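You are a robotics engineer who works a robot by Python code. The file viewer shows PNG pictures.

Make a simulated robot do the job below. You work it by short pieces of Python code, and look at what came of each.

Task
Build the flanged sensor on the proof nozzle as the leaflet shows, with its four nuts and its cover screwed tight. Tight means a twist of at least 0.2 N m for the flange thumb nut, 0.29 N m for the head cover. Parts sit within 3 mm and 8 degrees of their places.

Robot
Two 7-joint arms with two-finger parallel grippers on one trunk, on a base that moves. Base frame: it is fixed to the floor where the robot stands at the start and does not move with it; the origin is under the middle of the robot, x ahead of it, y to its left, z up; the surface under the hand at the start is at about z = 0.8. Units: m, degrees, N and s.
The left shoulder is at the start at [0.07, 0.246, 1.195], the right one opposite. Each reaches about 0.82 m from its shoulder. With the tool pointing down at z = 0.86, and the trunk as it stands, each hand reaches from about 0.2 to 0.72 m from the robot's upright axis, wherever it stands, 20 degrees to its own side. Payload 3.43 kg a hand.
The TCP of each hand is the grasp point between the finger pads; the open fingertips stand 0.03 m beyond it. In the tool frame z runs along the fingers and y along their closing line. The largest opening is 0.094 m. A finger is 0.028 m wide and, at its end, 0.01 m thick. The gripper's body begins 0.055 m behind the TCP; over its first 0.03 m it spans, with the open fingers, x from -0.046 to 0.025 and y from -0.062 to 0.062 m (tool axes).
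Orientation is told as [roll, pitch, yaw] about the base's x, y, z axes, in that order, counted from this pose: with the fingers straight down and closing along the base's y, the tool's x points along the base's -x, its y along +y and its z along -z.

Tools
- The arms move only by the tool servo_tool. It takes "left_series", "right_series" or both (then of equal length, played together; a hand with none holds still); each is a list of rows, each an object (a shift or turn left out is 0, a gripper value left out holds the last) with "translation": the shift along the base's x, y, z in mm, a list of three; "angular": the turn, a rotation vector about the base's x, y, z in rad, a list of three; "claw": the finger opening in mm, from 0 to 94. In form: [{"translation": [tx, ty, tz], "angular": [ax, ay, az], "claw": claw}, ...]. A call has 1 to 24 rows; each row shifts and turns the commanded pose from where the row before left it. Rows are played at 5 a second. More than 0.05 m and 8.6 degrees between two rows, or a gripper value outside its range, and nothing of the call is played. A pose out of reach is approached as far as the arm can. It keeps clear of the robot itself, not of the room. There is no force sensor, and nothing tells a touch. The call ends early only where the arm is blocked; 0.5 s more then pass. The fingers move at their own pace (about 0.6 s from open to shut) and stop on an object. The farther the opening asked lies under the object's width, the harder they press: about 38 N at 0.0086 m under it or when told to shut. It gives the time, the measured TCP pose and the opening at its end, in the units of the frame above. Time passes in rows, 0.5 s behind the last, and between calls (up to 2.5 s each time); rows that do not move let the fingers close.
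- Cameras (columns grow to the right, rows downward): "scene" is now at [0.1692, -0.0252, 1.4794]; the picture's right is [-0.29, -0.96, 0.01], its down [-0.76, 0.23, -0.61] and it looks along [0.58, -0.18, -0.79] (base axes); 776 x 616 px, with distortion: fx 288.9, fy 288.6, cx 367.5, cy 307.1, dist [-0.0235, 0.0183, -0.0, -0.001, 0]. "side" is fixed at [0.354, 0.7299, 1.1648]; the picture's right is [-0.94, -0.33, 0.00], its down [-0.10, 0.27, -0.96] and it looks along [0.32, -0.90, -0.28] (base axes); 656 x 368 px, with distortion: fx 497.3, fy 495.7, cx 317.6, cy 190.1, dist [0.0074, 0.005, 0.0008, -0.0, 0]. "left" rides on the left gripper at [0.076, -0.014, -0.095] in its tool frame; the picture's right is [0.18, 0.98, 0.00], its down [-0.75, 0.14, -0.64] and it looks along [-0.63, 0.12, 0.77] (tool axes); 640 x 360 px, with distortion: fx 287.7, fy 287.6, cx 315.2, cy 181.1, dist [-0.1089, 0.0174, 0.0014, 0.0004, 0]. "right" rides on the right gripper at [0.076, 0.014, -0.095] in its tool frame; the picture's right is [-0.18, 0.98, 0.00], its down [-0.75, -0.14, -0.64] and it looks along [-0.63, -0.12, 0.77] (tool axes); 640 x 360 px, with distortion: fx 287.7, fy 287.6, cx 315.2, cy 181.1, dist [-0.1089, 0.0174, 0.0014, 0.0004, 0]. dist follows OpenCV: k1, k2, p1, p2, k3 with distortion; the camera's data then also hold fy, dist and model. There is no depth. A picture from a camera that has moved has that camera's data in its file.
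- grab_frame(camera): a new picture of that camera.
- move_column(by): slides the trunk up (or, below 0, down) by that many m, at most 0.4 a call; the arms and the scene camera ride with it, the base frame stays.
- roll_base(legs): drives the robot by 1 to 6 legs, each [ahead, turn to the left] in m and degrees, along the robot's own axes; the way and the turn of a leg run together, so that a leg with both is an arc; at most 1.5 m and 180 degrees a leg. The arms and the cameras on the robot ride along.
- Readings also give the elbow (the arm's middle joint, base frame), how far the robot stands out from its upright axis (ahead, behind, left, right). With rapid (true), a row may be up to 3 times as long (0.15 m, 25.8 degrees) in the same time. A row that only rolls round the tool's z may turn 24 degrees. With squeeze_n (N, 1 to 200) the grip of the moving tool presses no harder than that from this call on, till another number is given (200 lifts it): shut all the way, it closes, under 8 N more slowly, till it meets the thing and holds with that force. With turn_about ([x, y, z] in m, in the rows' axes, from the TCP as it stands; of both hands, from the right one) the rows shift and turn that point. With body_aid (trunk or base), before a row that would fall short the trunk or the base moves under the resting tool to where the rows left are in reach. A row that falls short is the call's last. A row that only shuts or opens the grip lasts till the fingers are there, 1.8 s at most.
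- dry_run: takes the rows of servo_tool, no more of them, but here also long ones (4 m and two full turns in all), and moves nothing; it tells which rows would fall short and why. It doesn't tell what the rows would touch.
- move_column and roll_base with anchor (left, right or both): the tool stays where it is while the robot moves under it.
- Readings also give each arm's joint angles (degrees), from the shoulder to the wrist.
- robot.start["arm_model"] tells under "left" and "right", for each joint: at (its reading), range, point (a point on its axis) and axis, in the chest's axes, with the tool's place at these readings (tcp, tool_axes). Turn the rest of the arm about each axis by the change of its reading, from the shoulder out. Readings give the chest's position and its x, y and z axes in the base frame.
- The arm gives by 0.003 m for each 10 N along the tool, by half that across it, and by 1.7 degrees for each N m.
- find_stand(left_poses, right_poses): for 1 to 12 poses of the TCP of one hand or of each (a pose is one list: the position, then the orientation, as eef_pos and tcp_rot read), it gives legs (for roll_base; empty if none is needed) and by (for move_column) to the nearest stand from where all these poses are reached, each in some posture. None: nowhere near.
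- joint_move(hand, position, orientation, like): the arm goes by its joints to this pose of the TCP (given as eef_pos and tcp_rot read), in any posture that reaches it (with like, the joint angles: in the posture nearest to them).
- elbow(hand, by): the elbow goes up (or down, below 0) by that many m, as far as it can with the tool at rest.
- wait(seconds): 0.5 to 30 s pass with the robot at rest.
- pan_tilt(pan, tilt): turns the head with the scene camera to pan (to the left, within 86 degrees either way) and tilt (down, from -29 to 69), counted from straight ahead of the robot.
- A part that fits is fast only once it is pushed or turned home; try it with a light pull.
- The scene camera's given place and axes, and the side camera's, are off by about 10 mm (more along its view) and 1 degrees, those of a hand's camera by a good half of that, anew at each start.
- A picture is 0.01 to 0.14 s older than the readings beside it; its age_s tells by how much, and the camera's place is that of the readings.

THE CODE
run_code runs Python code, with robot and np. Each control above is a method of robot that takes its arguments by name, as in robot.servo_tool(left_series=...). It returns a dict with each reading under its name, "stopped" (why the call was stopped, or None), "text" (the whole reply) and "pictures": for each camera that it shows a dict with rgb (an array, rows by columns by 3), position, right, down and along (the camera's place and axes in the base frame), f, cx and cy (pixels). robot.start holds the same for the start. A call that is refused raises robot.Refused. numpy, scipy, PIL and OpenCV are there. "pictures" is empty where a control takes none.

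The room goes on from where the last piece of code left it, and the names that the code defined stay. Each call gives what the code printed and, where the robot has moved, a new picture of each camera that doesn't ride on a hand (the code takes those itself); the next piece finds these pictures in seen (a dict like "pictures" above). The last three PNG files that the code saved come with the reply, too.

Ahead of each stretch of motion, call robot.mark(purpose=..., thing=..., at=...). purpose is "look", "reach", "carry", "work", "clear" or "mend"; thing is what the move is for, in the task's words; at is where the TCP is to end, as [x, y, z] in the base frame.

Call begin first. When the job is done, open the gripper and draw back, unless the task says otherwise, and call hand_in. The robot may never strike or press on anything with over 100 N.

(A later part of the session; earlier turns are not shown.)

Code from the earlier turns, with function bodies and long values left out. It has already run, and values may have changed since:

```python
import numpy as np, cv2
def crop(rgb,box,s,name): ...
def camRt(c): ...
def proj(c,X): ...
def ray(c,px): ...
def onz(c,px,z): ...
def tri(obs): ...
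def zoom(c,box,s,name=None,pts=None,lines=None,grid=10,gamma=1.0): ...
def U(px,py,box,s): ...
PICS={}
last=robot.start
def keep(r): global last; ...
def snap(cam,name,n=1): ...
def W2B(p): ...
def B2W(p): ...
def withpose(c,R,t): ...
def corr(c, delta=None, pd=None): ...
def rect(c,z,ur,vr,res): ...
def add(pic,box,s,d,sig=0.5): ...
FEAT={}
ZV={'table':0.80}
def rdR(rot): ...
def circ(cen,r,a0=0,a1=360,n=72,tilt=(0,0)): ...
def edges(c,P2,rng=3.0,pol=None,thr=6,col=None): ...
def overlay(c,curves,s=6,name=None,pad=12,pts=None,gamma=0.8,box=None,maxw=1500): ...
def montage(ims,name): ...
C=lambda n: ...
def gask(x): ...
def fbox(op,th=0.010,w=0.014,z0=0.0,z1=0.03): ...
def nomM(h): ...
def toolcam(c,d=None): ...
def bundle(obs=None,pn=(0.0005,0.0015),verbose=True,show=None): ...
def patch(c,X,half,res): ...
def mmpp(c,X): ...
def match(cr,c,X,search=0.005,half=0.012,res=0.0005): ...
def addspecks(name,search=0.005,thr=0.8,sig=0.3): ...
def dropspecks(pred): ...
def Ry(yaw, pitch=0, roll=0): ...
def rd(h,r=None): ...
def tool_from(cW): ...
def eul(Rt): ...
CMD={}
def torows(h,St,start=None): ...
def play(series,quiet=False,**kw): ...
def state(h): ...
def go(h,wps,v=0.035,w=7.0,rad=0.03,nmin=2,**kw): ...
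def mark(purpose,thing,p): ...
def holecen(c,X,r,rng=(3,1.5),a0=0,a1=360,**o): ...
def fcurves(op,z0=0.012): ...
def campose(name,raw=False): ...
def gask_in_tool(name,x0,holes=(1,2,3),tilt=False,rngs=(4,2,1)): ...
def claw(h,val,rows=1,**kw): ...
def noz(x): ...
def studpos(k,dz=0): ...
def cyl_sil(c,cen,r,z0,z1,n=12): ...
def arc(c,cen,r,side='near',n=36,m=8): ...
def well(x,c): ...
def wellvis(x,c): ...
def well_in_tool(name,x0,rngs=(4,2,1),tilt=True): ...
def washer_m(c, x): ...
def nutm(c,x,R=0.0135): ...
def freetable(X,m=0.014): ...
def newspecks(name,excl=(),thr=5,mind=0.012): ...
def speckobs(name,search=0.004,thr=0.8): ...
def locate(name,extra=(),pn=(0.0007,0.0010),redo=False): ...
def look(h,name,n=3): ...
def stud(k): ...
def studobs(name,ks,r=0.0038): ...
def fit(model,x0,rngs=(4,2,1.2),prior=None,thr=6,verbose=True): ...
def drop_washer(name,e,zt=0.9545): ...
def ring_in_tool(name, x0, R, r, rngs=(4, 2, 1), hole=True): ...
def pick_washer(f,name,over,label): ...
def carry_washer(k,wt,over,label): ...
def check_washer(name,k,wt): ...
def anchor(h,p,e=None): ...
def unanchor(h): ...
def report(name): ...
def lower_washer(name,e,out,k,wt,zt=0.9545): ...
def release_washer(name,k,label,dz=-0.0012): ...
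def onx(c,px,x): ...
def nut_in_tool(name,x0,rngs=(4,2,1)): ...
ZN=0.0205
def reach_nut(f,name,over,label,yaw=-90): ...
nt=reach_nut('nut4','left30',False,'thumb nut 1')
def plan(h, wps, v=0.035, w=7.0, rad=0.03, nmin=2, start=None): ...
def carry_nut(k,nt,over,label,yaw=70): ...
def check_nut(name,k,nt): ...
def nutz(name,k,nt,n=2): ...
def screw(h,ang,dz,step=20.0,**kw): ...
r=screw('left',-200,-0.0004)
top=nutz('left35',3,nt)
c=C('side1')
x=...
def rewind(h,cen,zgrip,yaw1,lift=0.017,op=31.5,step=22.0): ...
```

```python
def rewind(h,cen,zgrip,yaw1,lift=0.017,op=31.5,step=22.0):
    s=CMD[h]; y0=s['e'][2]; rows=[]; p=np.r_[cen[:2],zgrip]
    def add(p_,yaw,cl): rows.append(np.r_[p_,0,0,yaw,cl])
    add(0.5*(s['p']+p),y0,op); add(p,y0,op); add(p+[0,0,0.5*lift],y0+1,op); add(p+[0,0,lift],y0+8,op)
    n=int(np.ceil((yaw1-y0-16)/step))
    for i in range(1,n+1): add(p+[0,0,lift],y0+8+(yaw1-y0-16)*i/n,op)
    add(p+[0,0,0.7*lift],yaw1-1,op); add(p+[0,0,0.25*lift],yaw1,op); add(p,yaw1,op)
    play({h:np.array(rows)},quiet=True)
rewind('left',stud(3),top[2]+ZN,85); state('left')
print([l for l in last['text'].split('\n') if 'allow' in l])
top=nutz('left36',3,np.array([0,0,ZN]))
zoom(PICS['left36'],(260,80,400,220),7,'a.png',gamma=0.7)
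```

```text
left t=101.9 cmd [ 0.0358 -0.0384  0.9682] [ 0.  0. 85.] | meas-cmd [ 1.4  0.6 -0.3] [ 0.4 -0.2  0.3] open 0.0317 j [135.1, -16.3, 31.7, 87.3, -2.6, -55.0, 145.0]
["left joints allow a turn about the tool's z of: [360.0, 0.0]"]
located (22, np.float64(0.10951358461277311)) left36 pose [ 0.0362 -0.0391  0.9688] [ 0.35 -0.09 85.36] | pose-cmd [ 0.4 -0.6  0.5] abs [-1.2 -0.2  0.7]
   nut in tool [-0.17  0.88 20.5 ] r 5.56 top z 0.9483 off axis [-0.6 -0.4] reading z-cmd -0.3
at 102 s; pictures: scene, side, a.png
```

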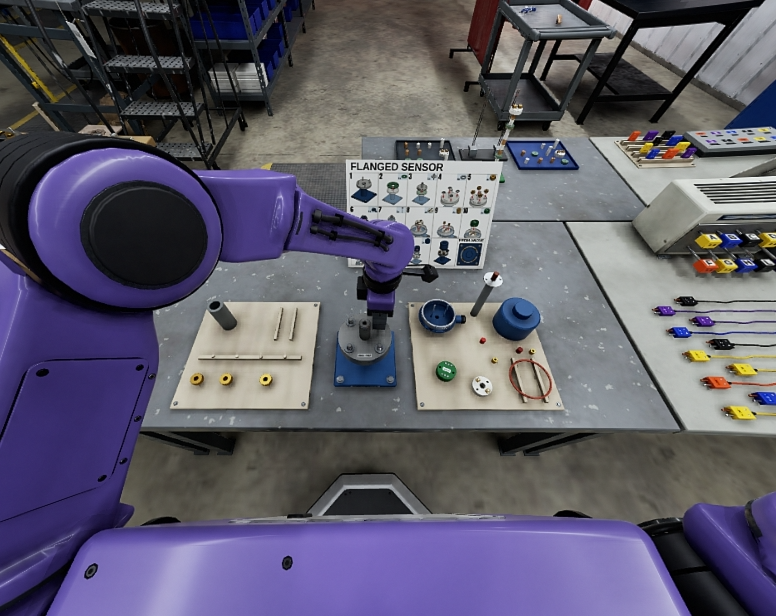

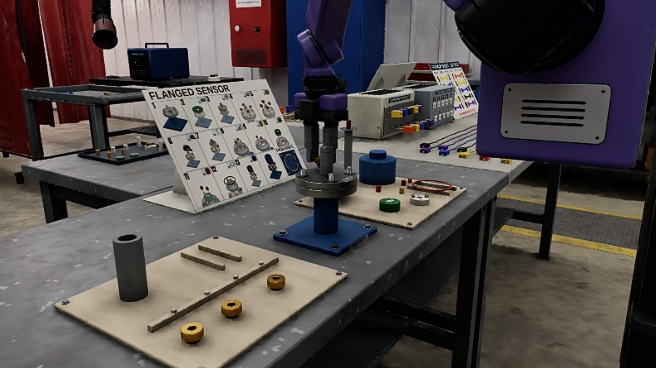

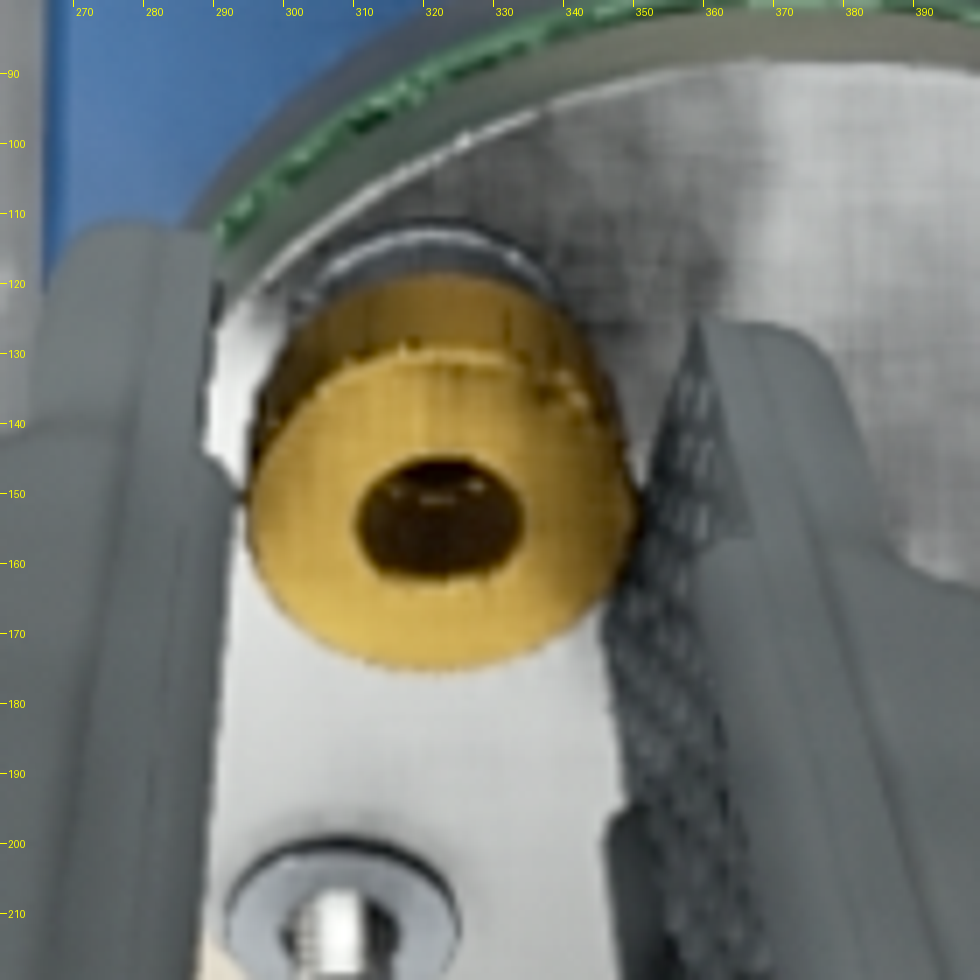

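```python
def nutz(name,k,zt=None,n=2):
    c=look('left',name,n) if name not in PICS else C(name)
    p,Rt=tool_from(c); X,r,ks,tc=nut_in_tool(name,[0,0,ZN if zt is None else zt],rngs=(4,2,1))
    t=np.array(c['position']); v=p+Rt@X-t; s=((stud(k)-t)[:2]@v[:2])/(v[:2]@v[:2]); top=t+s*v
    e=campose(name)[1]; lag=(e[2]-CMD['left']['e'][2]+180)%360-180; lag2=(rd('left')[1][2]-CMD['left']['e'][2]+180)%360-180
    print('   in tool',(X*1e3).round(2),'top z by axis %.4f'%top[2],'TCP z %.4f'%p[2],'yaw lag %.2f / %.2f'%(lag,lag2),'open',last['left_opening']); return top
for n in('left33','left34','left35','left36'): nutz(n,3)
claw('left',10,quiet=True)
screw('left',-175,-0.0015); top=nutz('left37',3)
screw('left',-178,-0.001); top=nutz('left38',3); state('left')
print([l for l in last['text'].split('\n') if 'allow' in l])
montage([zoom(PICS[n],(280,95,365,190),8,gamma=0.7) for n in('left37','left38')],'a.png')
```

```text
in tool [-0.01  0.19 20.5 ] top z by axis 0.9492 TCP z 0.9692 yaw lag -14.90 / 0.30 open 0.0317
   in tool [-0.04  0.18 20.5 ] top z by axis 0.9489 TCP z 0.9683 yaw lag -134.17 / 0.30 open 0.0317
   in tool [-0.1   0.22 20.5 ] top z by axis 0.9479 TCP z 0.9675 yaw lag 25.64 / 0.30 open 0.0317
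   in tool [-0.17  0.88 20.5 ] top z by axis 0.9479 TCP z 0.9688 yaw lag 0.36 / 0.30 open 0.0317
located (15, np.float64(0.16178697393872044)) left37 pose [ 0.0357 -0.0376  0.9677] [  0.13  -0.06 -89.93] | pose-cmd [-0.   0.8  0.9] abs [-1.6  1.2  1.1]
   in tool [-0.38  0.15 20.5 ] top z by axis 0.9466 TCP z 0.9677 yaw lag 0.07 / 0.00 open 0.0257
located (26, np.float64(0.13269811396894204)) left38 pose [ 0.0351 -0.0388  0.9669] [ 0.09 -0.02 92.35] | pose-cmd [-0.7 -0.4  1.1] abs [-2.3  0.   1.3]
   in tool [-0.38 -0.06 20.5 ] top z by axis 0.9466 TCP z 0.9669 yaw lag 0.35 / 0.10 open 0.0257
left t=107.8 cmd [ 0.0358 -0.0384  0.9657] [   0.    0. -268.] | meas-cmd [0.  0.6 1.3] [ 0.2 -0.2  0.1] open 0.0257 j [85.9, 13.4, 89.8, 87.6, -61.0, -107.3, -159.5]
["left joints allow a turn about the tool's z of: [10.0, -360.0]"]
at 108 s; pictures: scene, side, a.png
```

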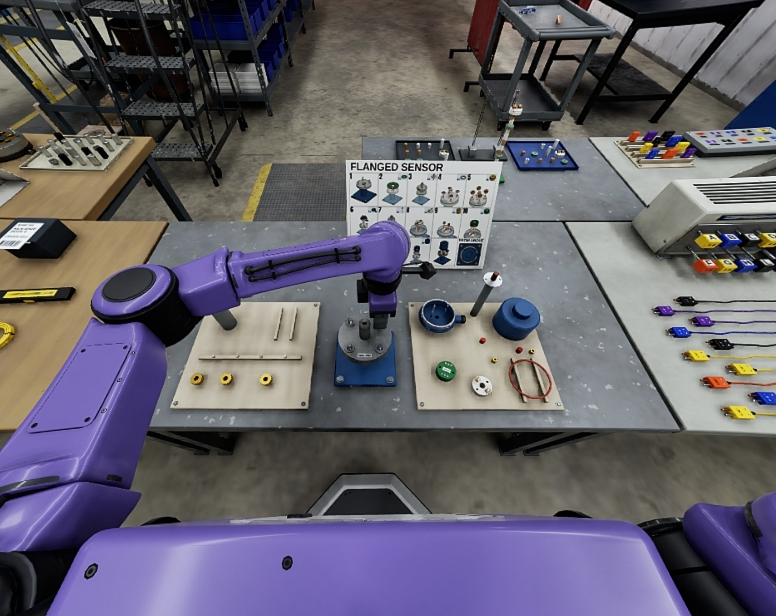

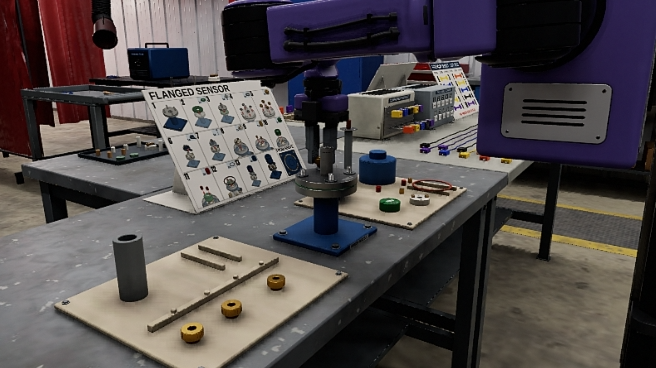

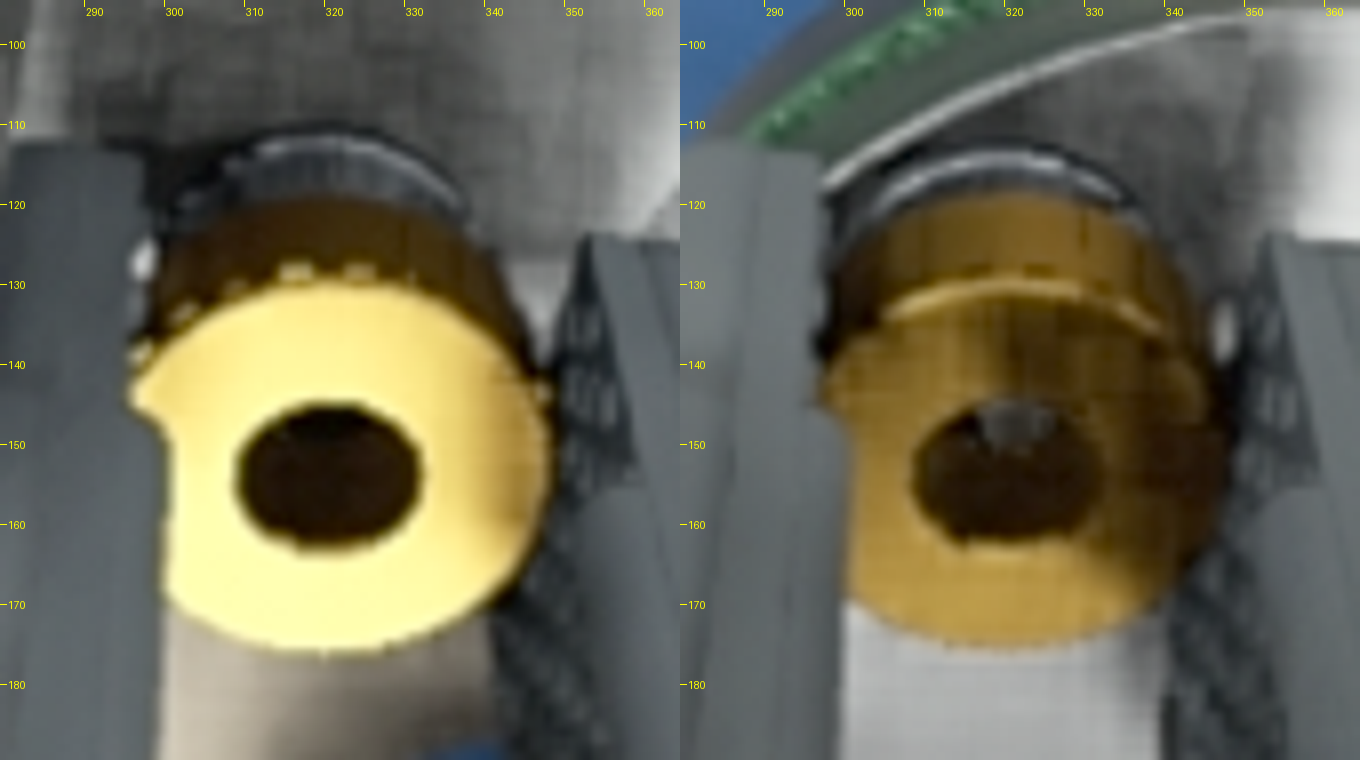

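```python
PITCH=0.0015
def stroke(h,ang,dz,close=10,step=23.0,**kw):
    s=CMD[h]; n=int(np.ceil(abs(ang)/step))+1
    wts=np.ones(n); wts[0]=wts[-1]=0.5; f=np.cumsum(wts)/wts.sum()
    rows=[np.r_[s['p'],s['e'],close]]*(2 if s['claw']!=close else 0)
    rows+=[np.r_[s['p']+[0,0,dz*a],s['e'][:2],s['e'][2]+ang*a,close] for a in f]
    return play({h:np.array(rows)},quiet=True,**kw)
zt=0.9464
for i in (39,40):
    rewind('left',stud(3),zt+ZN,85,step=23.0)
    stroke('left',-353,-PITCH-0.0003); top=nutz('left%d'%i,3); zt-=PITCH*353/360
state('left')
montage([zoom(PICS[n],(280,95,365,190),8,gamma=0.7) for n in('left39','left40')],'a.png')
```

```text
located (24, np.float64(0.1200224850149027)) left39 pose [ 0.0349 -0.0389  0.9654] [-0.   -0.24 92.43] | pose-cmd [-0.8 -0.5  0.3] abs [-2.4 -0.1  0.5]
   in tool [-0.27 -0.01 20.5 ] top z by axis 0.9450 TCP z 0.9654 yaw lag 0.43 / 0.30 open 0.0259
located (24, np.float64(0.13358023502140845)) left40 pose [ 0.0351 -0.039   0.9647] [-0.04 -0.09 92.44] | pose-cmd [-0.7 -0.6  1.1] abs [-2.3 -0.2  1.3]
   in tool [ 0.18 -0.23 20.5 ] top z by axis 0.9433 TCP z 0.9647 yaw lag 0.44 / 0.10 open 0.026
left t=127.1 cmd [ 0.0358 -0.0384  0.9636] [   0.    0. -268.] | meas-cmd [ 0.2 -0.5  1. ] [ 0.  -0.3  0.1] open 0.026 j [85.9, 13.2, 89.1, 87.6, -61.5, -106.5, -159.7]
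at 127 s; pictures: scene, side, a.png
```

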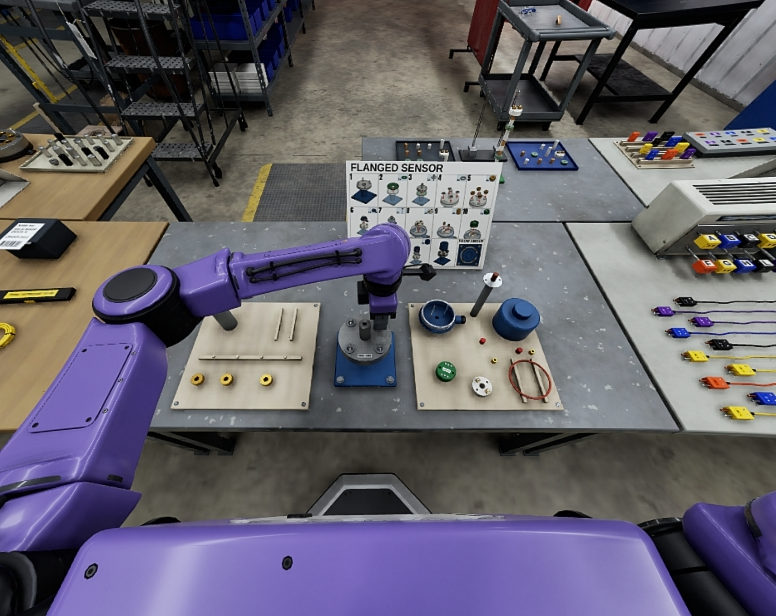

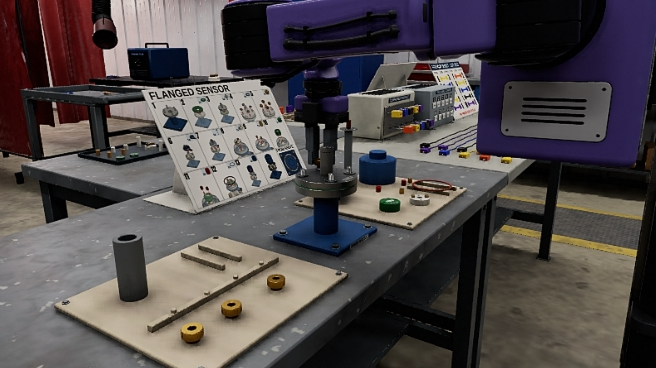

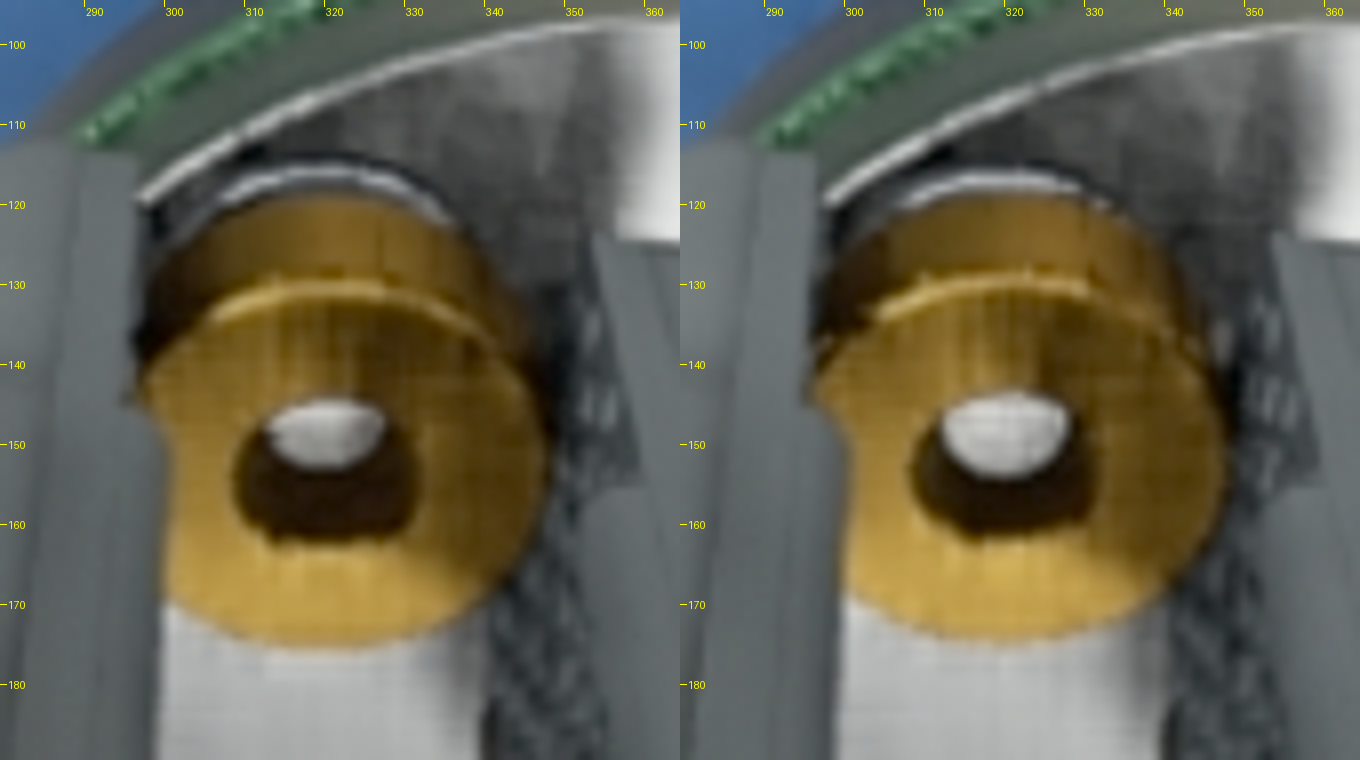

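```python
def lagnow(h):
    return (rd(h)[1][2]-CMD[h]['e'][2]+180)%360-180
rewind('left',stud(3),0.9434+ZN,85,step=23.0)
names=[]
for i,a in enumerate((-140,-71,-71,-71)):
    stroke('left',a,a/360*PITCH); nme='left41_%d'%i; top=nutz(nme,3); names.append(nme)
    if lagnow('left')>0.95: break
state('left')
montage([zoom(PICS[n],(290,105,355,185),6,gamma=0.7) for n in names],'a.png')
```

```text
located (20, np.float64(0.11037618934632812)) left41_0 pose [ 0.0355 -0.0386  0.9649] [  0.08   0.23 -54.23] | pose-cmd [-0.3 -0.2  1.6] abs [-1.9  0.2  1.8]
   in tool [ 0.69 -0.11 20.5 ] top z by axis 0.9431 TCP z 0.9649 yaw lag 0.77 / 0.50 open 0.0256
located (9, np.float64(0.1601401690735777)) left41_1 pose [ 0.0359 -0.0383  0.9648] [  -0.25   -0.13 -124.99] | pose-cmd [0.1 0.1 1.8] abs [-1.5  0.5  2. ]
   in tool [ 0.6 -0.1 20.5] top z by axis 0.9433 TCP z 0.9648 yaw lag 1.01 / 0.70 open 0.0257
located (4, np.float64(0.31357089646787456)) left41_2 pose [ 0.036  -0.0392  0.9643] [  0.37  -0.25 163.94] | pose-cmd [ 0.2 -0.8  1.6] abs [-1.4 -0.4  1.8]
   in tool [-0.95  0.2  20.5 ] top z by axis 0.9450 TCP z 0.9643 yaw lag 0.94 / 0.80 open 0.0257
located (27, np.float64(0.13644201154599767)) left41_3 pose [ 0.0353 -0.0401  0.9635] [ 0.26 -0.23 92.8 ] | pose-cmd [-0.5 -1.7  1.1] abs [-2.1 -1.3  1.3]
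   in tool [-1.57 -0.13 20.5 ] top z by axis 0.9432 TCP z 0.9635 yaw lag 0.80 / 0.70 open 0.0258
left t=139.5 cmd [ 0.0358 -0.0384  0.9624] [   0.    0. -268.] | meas-cmd [ 0.7 -0.9  1. ] [ 0.3 -0.3  0.7] open 0.0258 j [85.7, 13.0, 89.5, 87.1, -61.2, -107.1, -159.0]
at 140 s; pictures: scene, side, a.png
```

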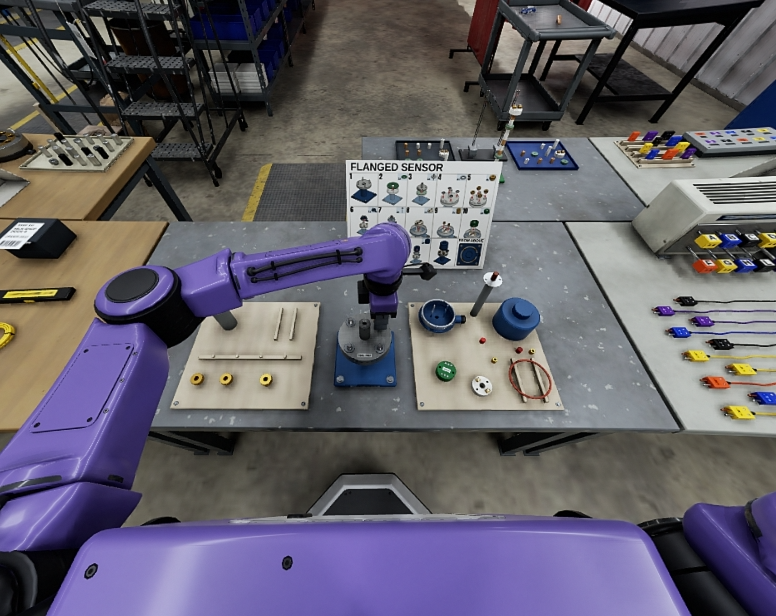

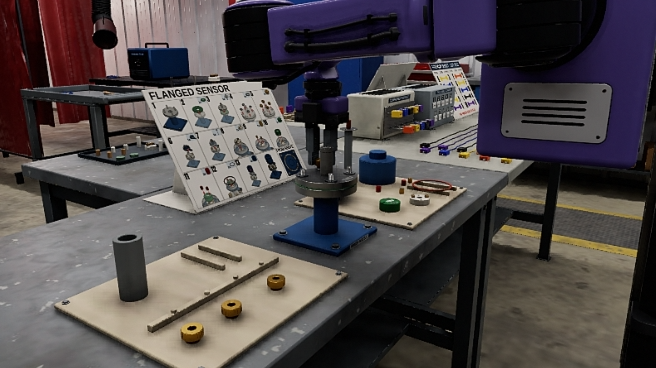

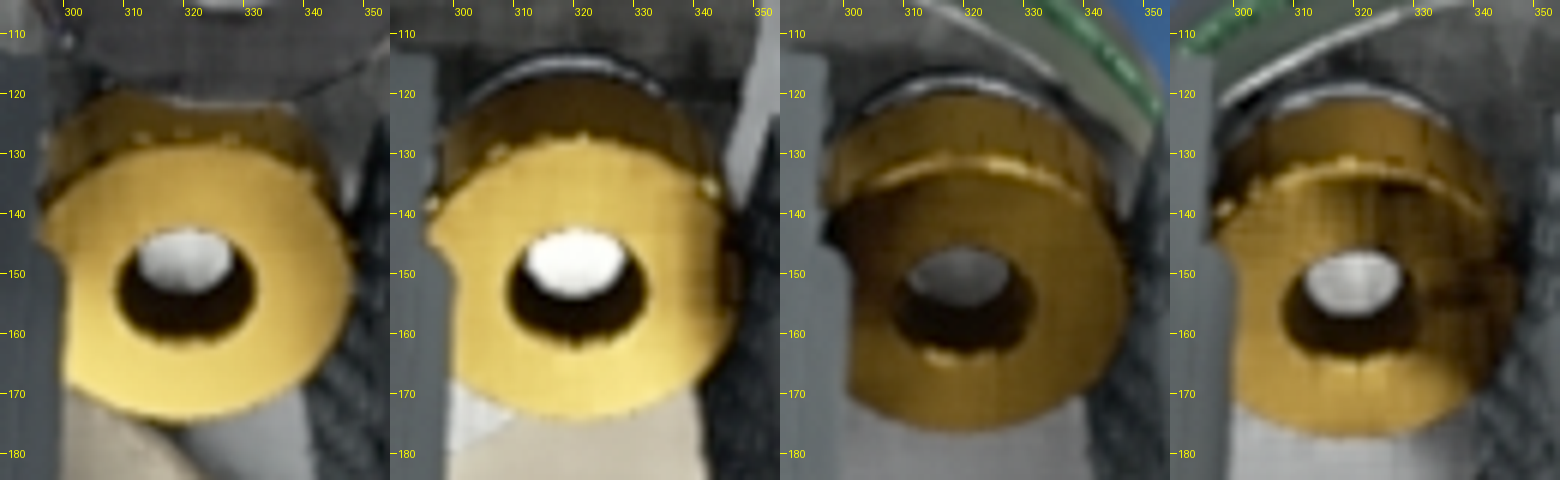

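```python
claw('left',0,quiet=True,squeeze_n=200)
go('left',[dict(yaw=CMD['left']['e'][2]-7)],w=4,quiet=True); nutz('left42',3); state('left')
mark('clear','thumb nut 1',CMD['left']['p']+[0,0,0.05])
claw('left',31.5); nutz('left43',3)
def tipdepth(name,k):
    # how far the stud's tip lies below the nut's top, from both in one picture
    c=C(name); tc=toolcam(PICS[name]); X,r,ks,tc=nut_in_tool(name,[0,0,ZN+0.001],rngs=(4,2,1))
    x=fit(lambda x:[(tc,circ([X[0],X[1],X[2]+x[0]],x[1],120,240,n=20),dict(pol=-1))],[0.006,0.0038],prior=[1,0.0001],rngs=(3,1.5,1),verbose=False)
    return x[0]
for n in('left39','left40','left41_0','left41_1','left41_3','left42','left43'): print(n,'%.2f'%(tipdepth(n,3)*1e3))
montage([zoom(PICS[n],(285,105,360,185),9,gamma=0.7) for n in('left42','left43')],'a.png')
```

```text
located (22, np.float64(0.14301047590283367)) left42 pose [ 0.0354 -0.0392  0.9635] [ 0.15 -0.18 86.1 ] | pose-cmd [-0.3 -0.8  1. ] abs [-1.9 -0.4  1.2]
   in tool [-0.53  0.03 20.5 ] top z by axis 0.9428 TCP z 0.9635 yaw lag 1.10 / 0.70 open 0.0257
left t=141.4 cmd [ 0.0358 -0.0384  0.9624] [   0.    0. -275.] | meas-cmd [0.1 0.  0.6] [ 0.2 -0.3  0.7] open 0.0257 j [85.3, 13.2, 89.9, 87.4, -61.5, -107.4, -165.7]
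left t=142.0 cmd [ 0.0358 -0.0384  0.9624] [   0.    0. -275.] | meas-cmd [ 1.9 -0.  -1.2] [ 0.4 -0.2  0.2] open 0.0314 j [85.2, 13.2, 89.9, 87.4, -61.6, -107.5, -166.3]
located (22, np.float64(0.15417249624099588)) left43 pose [ 0.0352 -0.0393  0.9622] [ 0.29 -0.14 85.22] | pose-cmd [-0.5 -0.9 -0.2] abs [-2.1 -0.5 -0. ]
   in tool [-1.69  0.06 20.5 ] top z by axis 0.9431 TCP z 0.9622 yaw lag 0.22 / 0.20 open 0.0314
left39 6.89
left40 5.31
left41_0 5.29
left41_1 4.87
left41_3 5.23
left42 5.20
left43 5.02
at 142 s; pictures: scene, side, a.png
```

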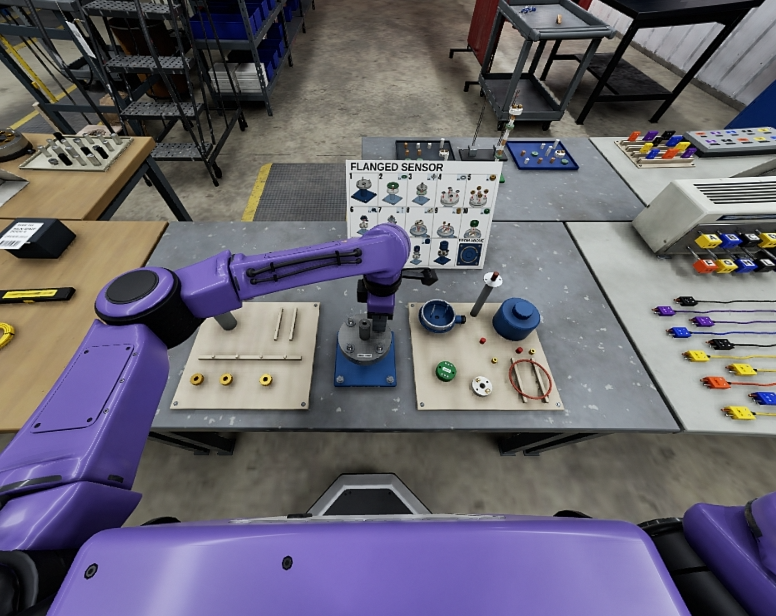

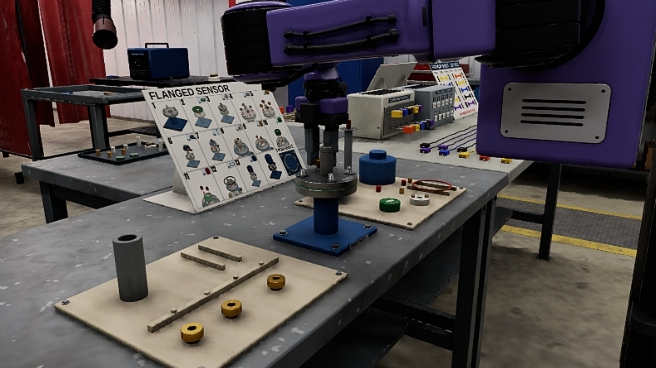

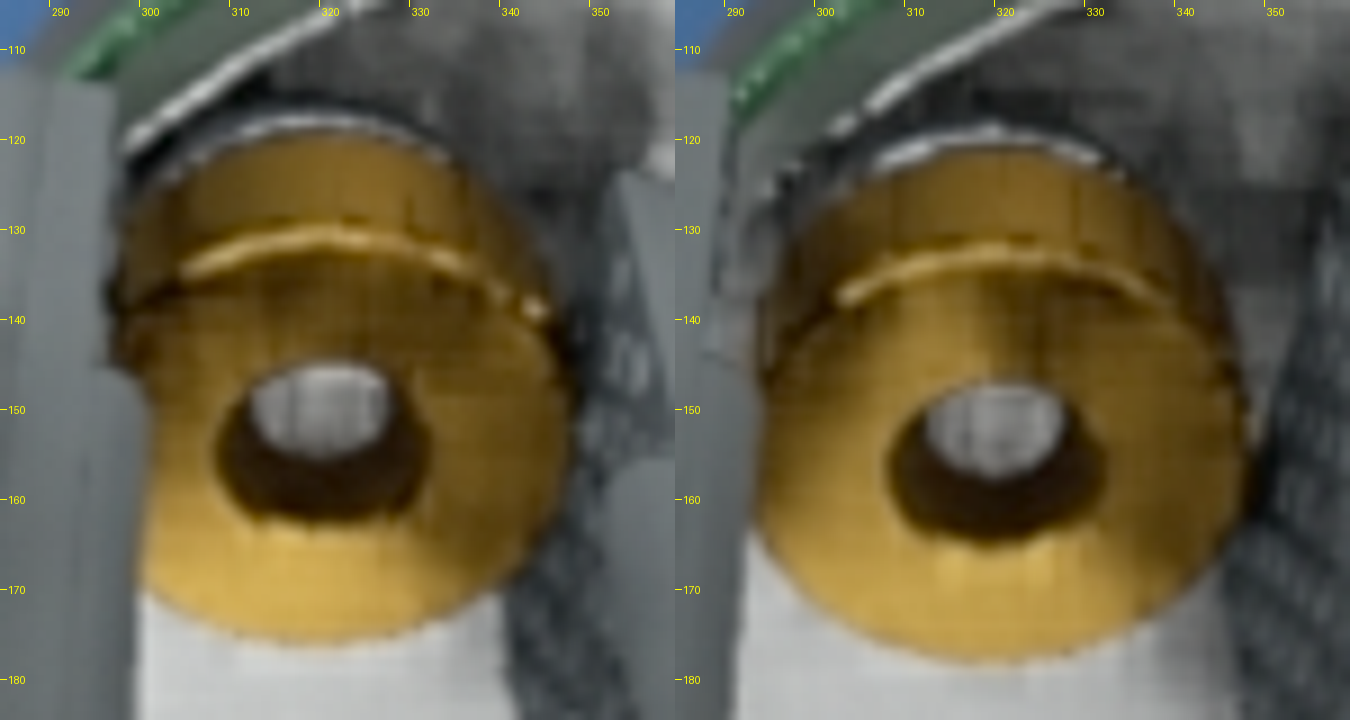

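```python
unanchor('left')
nt=reach_nut('nut3','left44',True,'thumb nut 2')
carry_nut(1,nt,False,'thumb nut 2',yaw=85)
print([l for l in last['text'].split('\n') if 'allow' in l])
e=check_nut('left45',1,nt)
c=snap('side','side8',3); zoom(c,(285,115,375,200),11,'b.png',gamma=0.6)
```

```text
located (3, np.float64(0.049414569071737094)) left44a pose [-0.0581  0.229   0.8449] [  0.19  -0.21 -89.5 ] | pose-cmd [-0.6 -0.7  1.2] abs [-2.2 -0.3  1.4]
expected [ 0.7443  0.5022 21.6992] seen [ 0.5454 -0.0842 21.6992] 5.554584902202919
left t=151.2 cmd [-0.0576  0.23    0.843 ] [  0.   0. -90.] | meas-cmd [ 0.9  0.7 -0.9] [ 0.2 -0.6  0.7] open 0.0257 j [96.0, 62.3, 54.8, 122.8, -85.8, -73.5, -5.2]
located (3, np.float64(0.09675349340790931)) left44b pose [-0.0581  0.23    0.8435] [  0.19  -0.39 -89.41] | pose-cmd [-0.5  0.1  0.5] abs [-2.1  0.5  0.7]
held [-0.8201  0.243  20.3015] 5.5661175357776775
left t=158.3 cmd [-0.027   0.0252  0.978 ] [ 0.  0. 85.] | meas-cmd [-0.1 -0.5 -0.6] [ 0.1 -0.2  0.4] open 0.0258 j [137.5, 4.8, 40.9, 111.1, -31.3, -52.5, 164.2]
["left joints allow a turn about the tool's z of: [360.0, -40.0]"]
located (21, np.float64(0.12809543410062643)) left45 pose [-0.0287  0.0241  0.9782] [ 0.24 -0.13 85.37] | pose-cmd [-1.7 -1.1  0.3] abs [-3.3 -0.7  0.5]
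in tool [-0.0433 -0.2328 20.3015] 5.494218859148787
stud - nut bottom mm [ 1.43  1.78 -3.26]
at 158 s; pictures: scene, side, a.png, b.png
```

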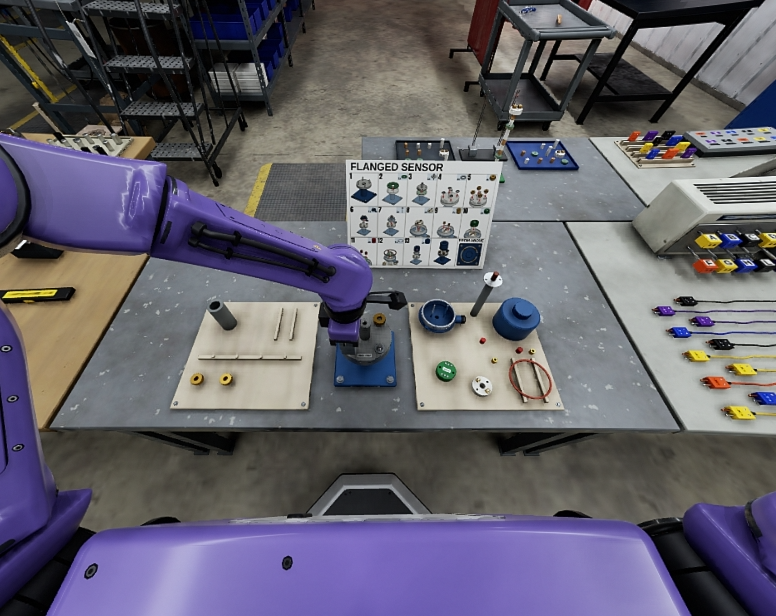

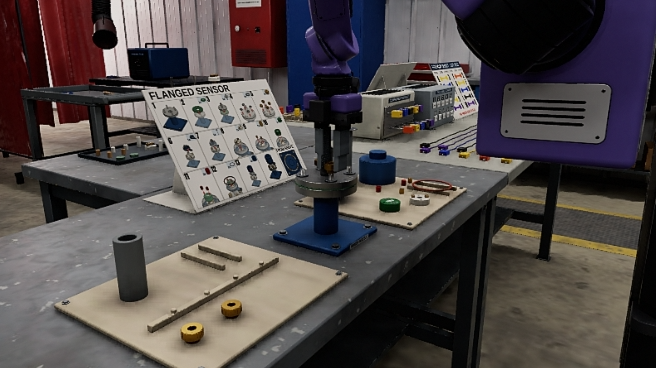

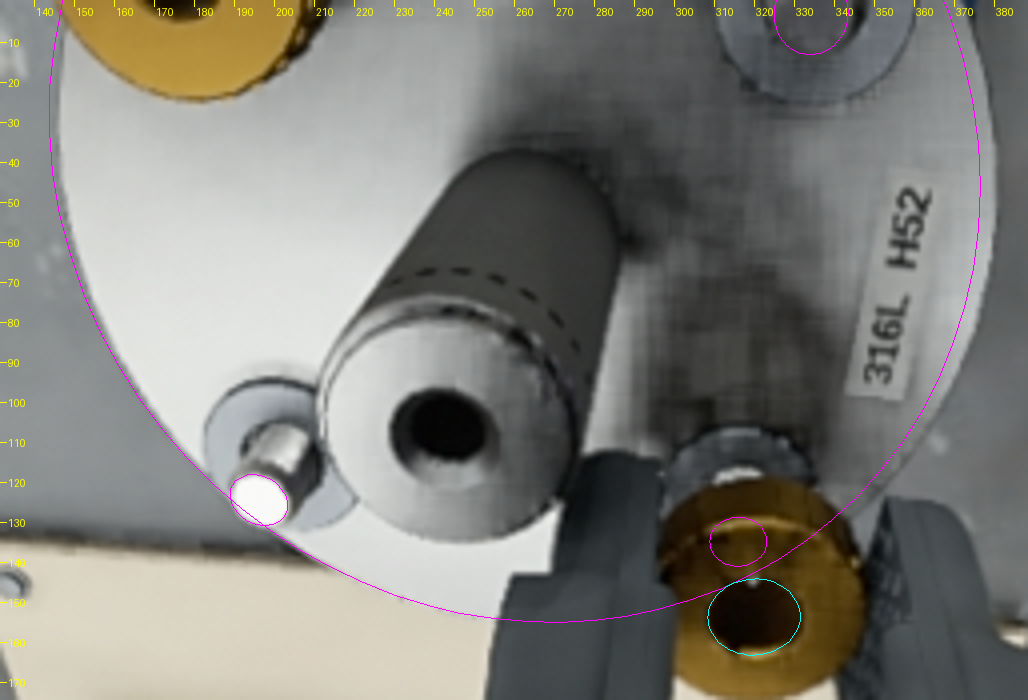

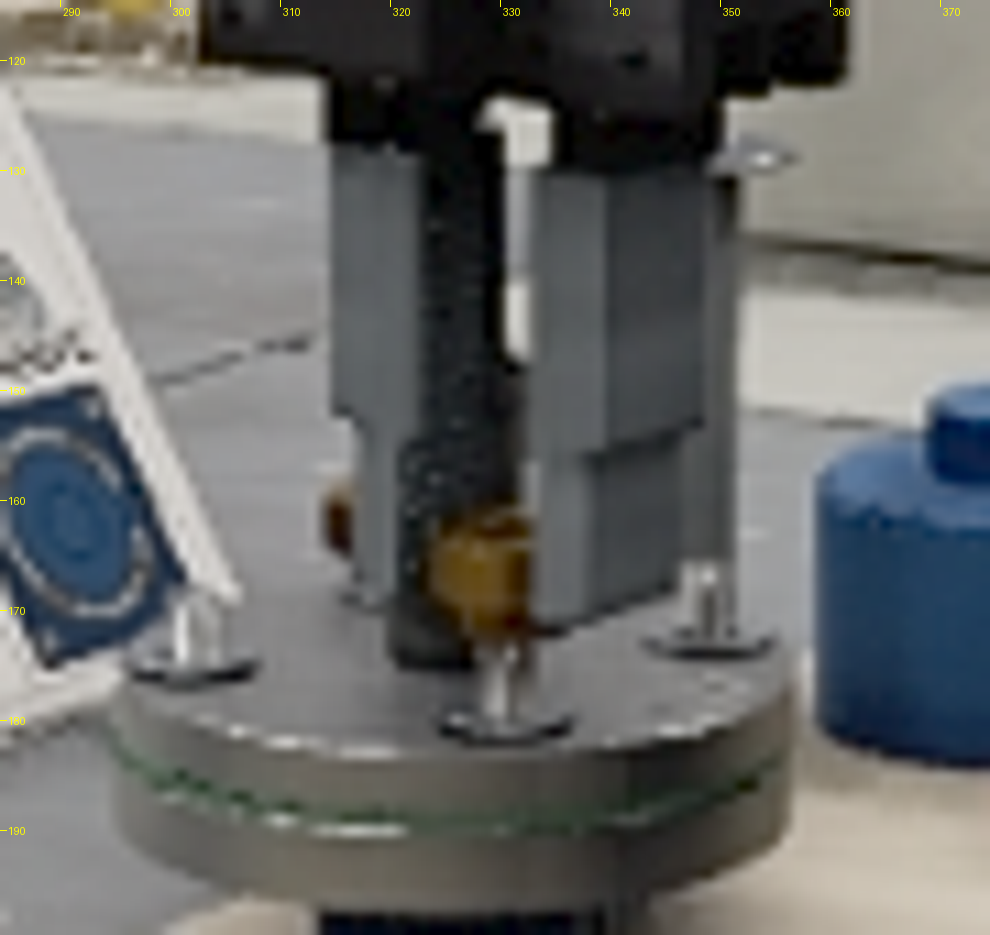

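```python
ims=[]
for n in('left44b','left45'):
    X,r,ks,tc=nut_in_tool(n,[0,0,0.0203]); print(X*1e3,r); ims.append(overlay(tc,ks,10,box=(285,110,360,185),gamma=0.55))
montage(ims,'a.png')
```

```text
[-0.8191  0.2427 20.3   ] 0.005566048457977723
[-0.041  -0.2303 20.3   ] 0.005491329543167074
at 158 s; pictures: a.png
```

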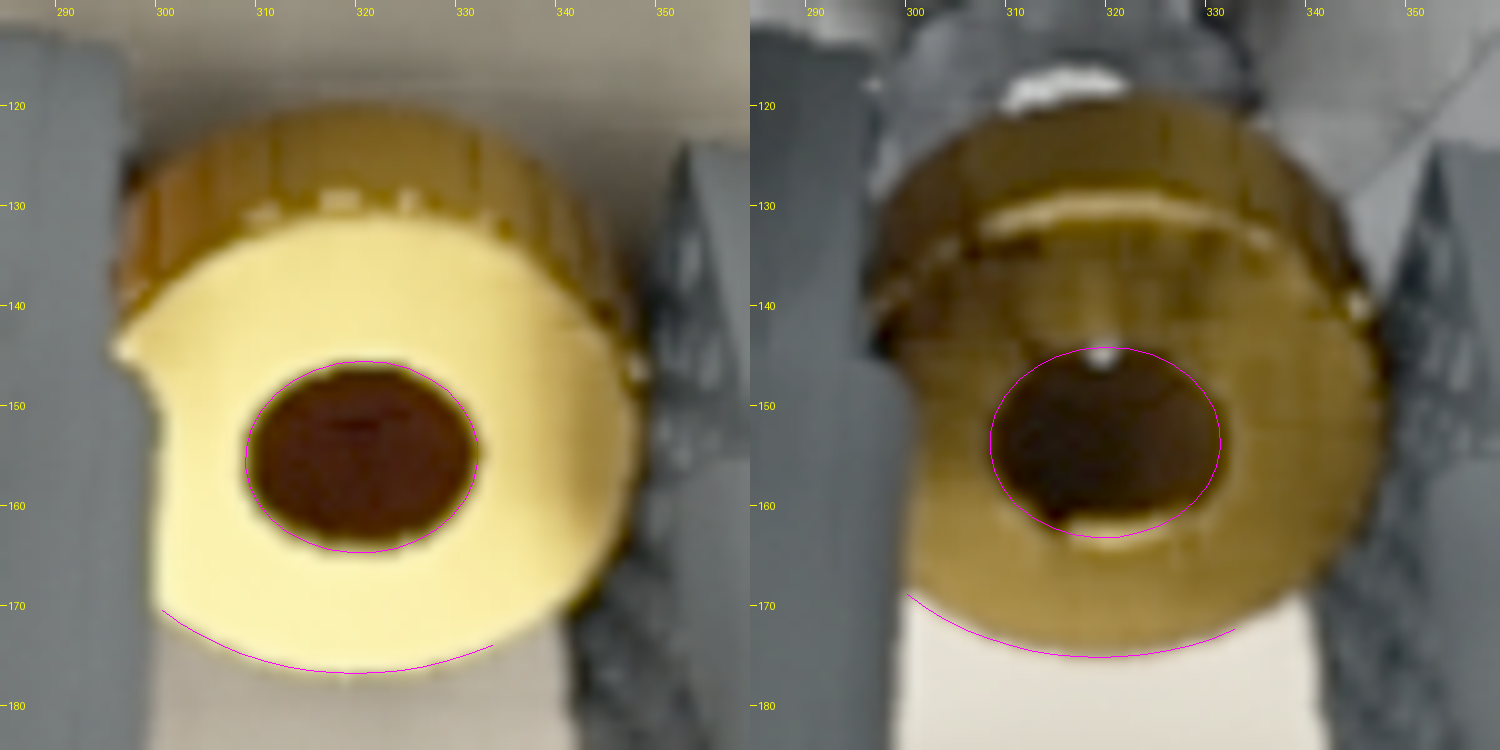

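```python
def seat_nut(k,e,nt,name,gain=0.75):
    p=CMD['left']['p']; q=np.r_[p[:2]+gain*np.array(e[:2]),p[2]-0.001]
    go('left',[dict(p=q,rad=0.001),dict(p=[q[0],q[1],0.9493+nt[2]-0.0025])],v=0.003,quiet=True)
    return nutz(name,k)
top=seat_nut(1,[0.0017,0.0015],nt,'left46')
zoom(PICS['left46'],(270,90,380,200),8,'a.png',gamma=0.7)
```

```text
located (21, np.float64(0.09689429137944595)) left46 pose [-0.0276  0.0252  0.9709] [ 0.26 -0.13 85.37] | pose-cmd [-1.9 -1.1  3.8] abs [-3.5 -0.7  4. ]
   in tool [ 0.03 -0.12 20.5 ] top z by axis 0.9493 TCP z 0.9709 yaw lag 0.37 / 0.40 open 0.0258
at 160 s; pictures: scene, side, a.png
```

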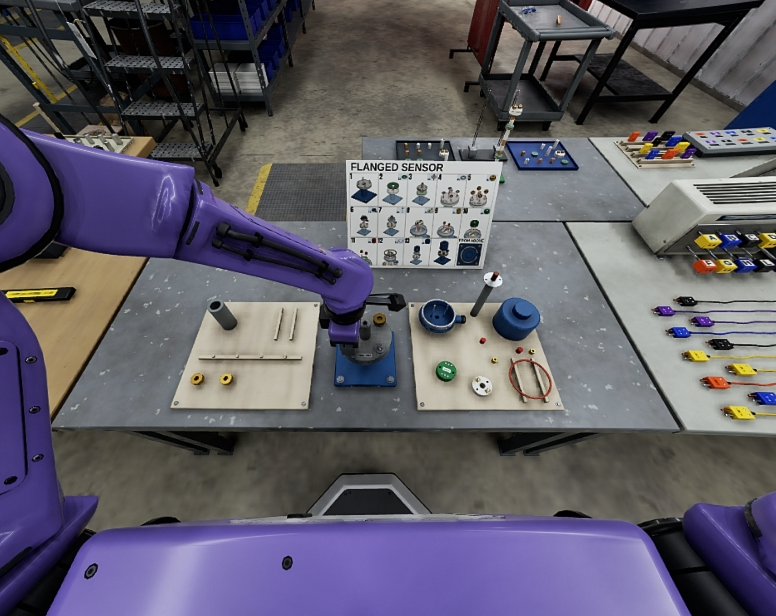

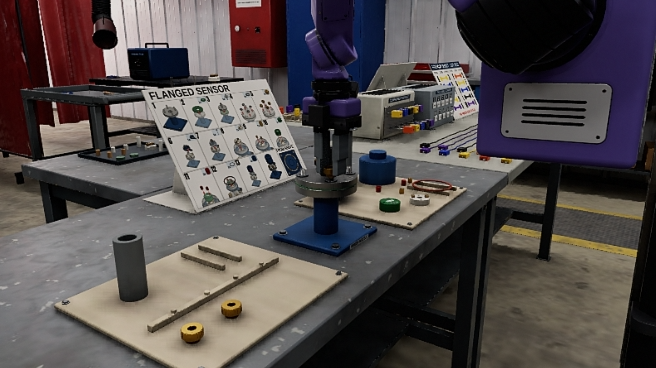

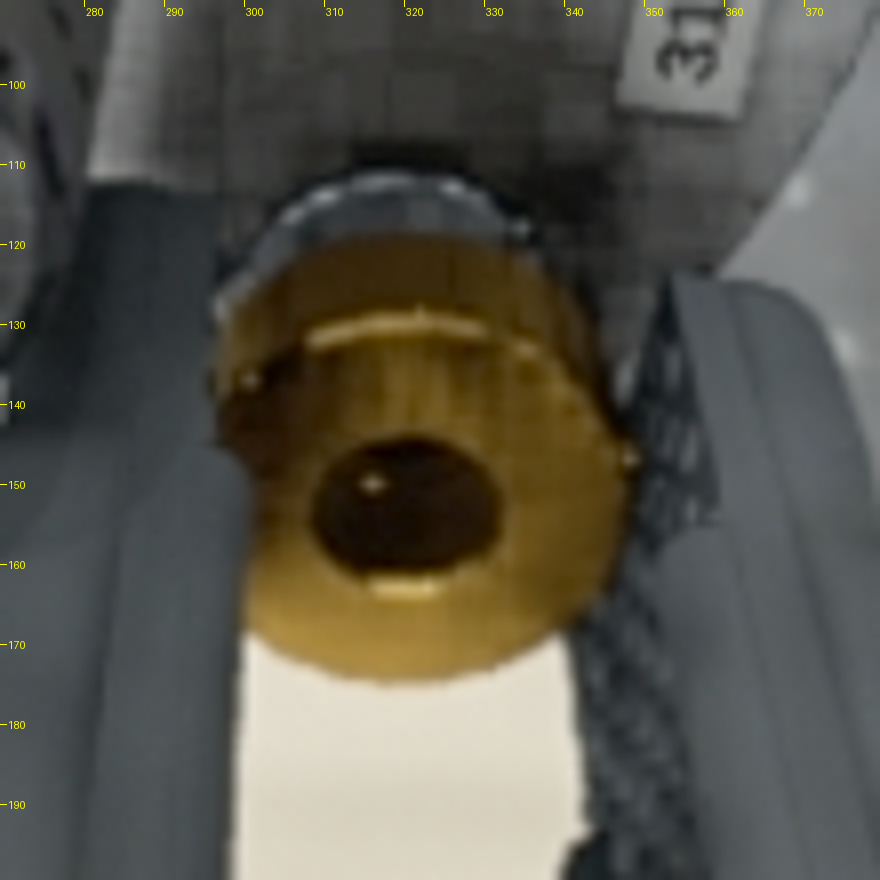

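```python
def stroke(h,ang,dz,close=10,step=23.0,xy=None,**kw):
    s=CMD[h]; n=int(np.ceil(abs(ang)/step))+1
    wts=np.ones(n); wts[0]=wts[-1]=0.5; f=np.cumsum(wts)/wts.sum()
    d=np.r_[(np.zeros(2) if xy is None else np.array(xy[:2])-s['p'][:2]),dz]
    rows=[np.r_[s['p'],s['e'],close]]*(2 if s['claw']!=close else 0)
    rows+=[np.r_[s['p']+d*a,s['e'][:2],s['e'][2]+ang*a,close] for a in f]
    return play({h:np.array(rows)},quiet=True,**kw)
def allow(): return [l for l in last['text'].split('\n') if 'allow' in l]
mark('work','thumb nut 2',CMD['left']['p'])
stroke('left',-357,0.0005,xy=stud(1)); top=nutz('left47',1); state('left'); print(allow())
zt=0.9493-PITCH*357/360
assert abs(top[2]-zt)<0.001
rewind('left',stud(1),zt+ZN,108,step=23.0); state('left'); print(allow()); nutz('left48',1)
stroke('left',-380,-PITCH*380/360-0.0003); top=nutz('left49',1); zt-=PITCH*380/360; print(zt)
```

```text
located (28, np.float64(0.16749107294818139)) left47 pose [-0.0278  0.0252  0.9693] [ 0.07 -0.12 88.99] | pose-cmd [-0.6 -0.8  1.7] abs [-2.2 -0.4  1.9]
   in tool [-0.01 -0.11 20.5 ] top z by axis 0.9478 TCP z 0.9693 yaw lag 0.99 / 0.80 open 0.0258
left t=163.8 cmd [-0.0272  0.026   0.9676] [   0.    0. -272.] | meas-cmd [0.6 0.8 0.2] [ 0.  -0.2  0.8] open 0.0258 j [86.2, 29.1, 88.7, 110.9, -61.5, -107.1, -155.2]
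["left joints allow a turn about the tool's z of: [20.0, -360.0]"]
left t=168.9 cmd [-0.0272  0.026   0.9683] [  0.   0. 108.] | meas-cmd [ 1.  -1.4 -1.3] [ 0.1 -0.3  0.5] open 0.0319 j [146.5, -10.2, 30.6, 110.6, -6.0, -41.5, 163.8]
["left joints allow a turn about the tool's z of: [360.0, -10.0]"]
located (10, np.float64(0.14262284011780108)) left48 pose [-0.0269  0.024   0.9684] [  0.15  -0.17 108.59] | pose-cmd [ 0.3 -2.   0.1] abs [-1.3 -1.6  0.3]
   in tool [-1.72  0.51 20.5 ] top z by axis 0.9479 TCP z 0.9684 yaw lag 0.59 / 0.50 open 0.0319
located (22, np.float64(0.1264730037330848)) left49 pose [-0.0279  0.0244  0.9663] [-0.04 -0.05 88.77] | pose-cmd [-0.7 -1.6 -0.1] abs [-2.3 -1.2  0.1]
   in tool [-1.54  0.08 20.5 ] top z by axis 0.9460 TCP z 0.9663 yaw lag 0.77 / 0.50 open 0.0254
0.9462291666666667
at 174 s; pictures: scene, side
```

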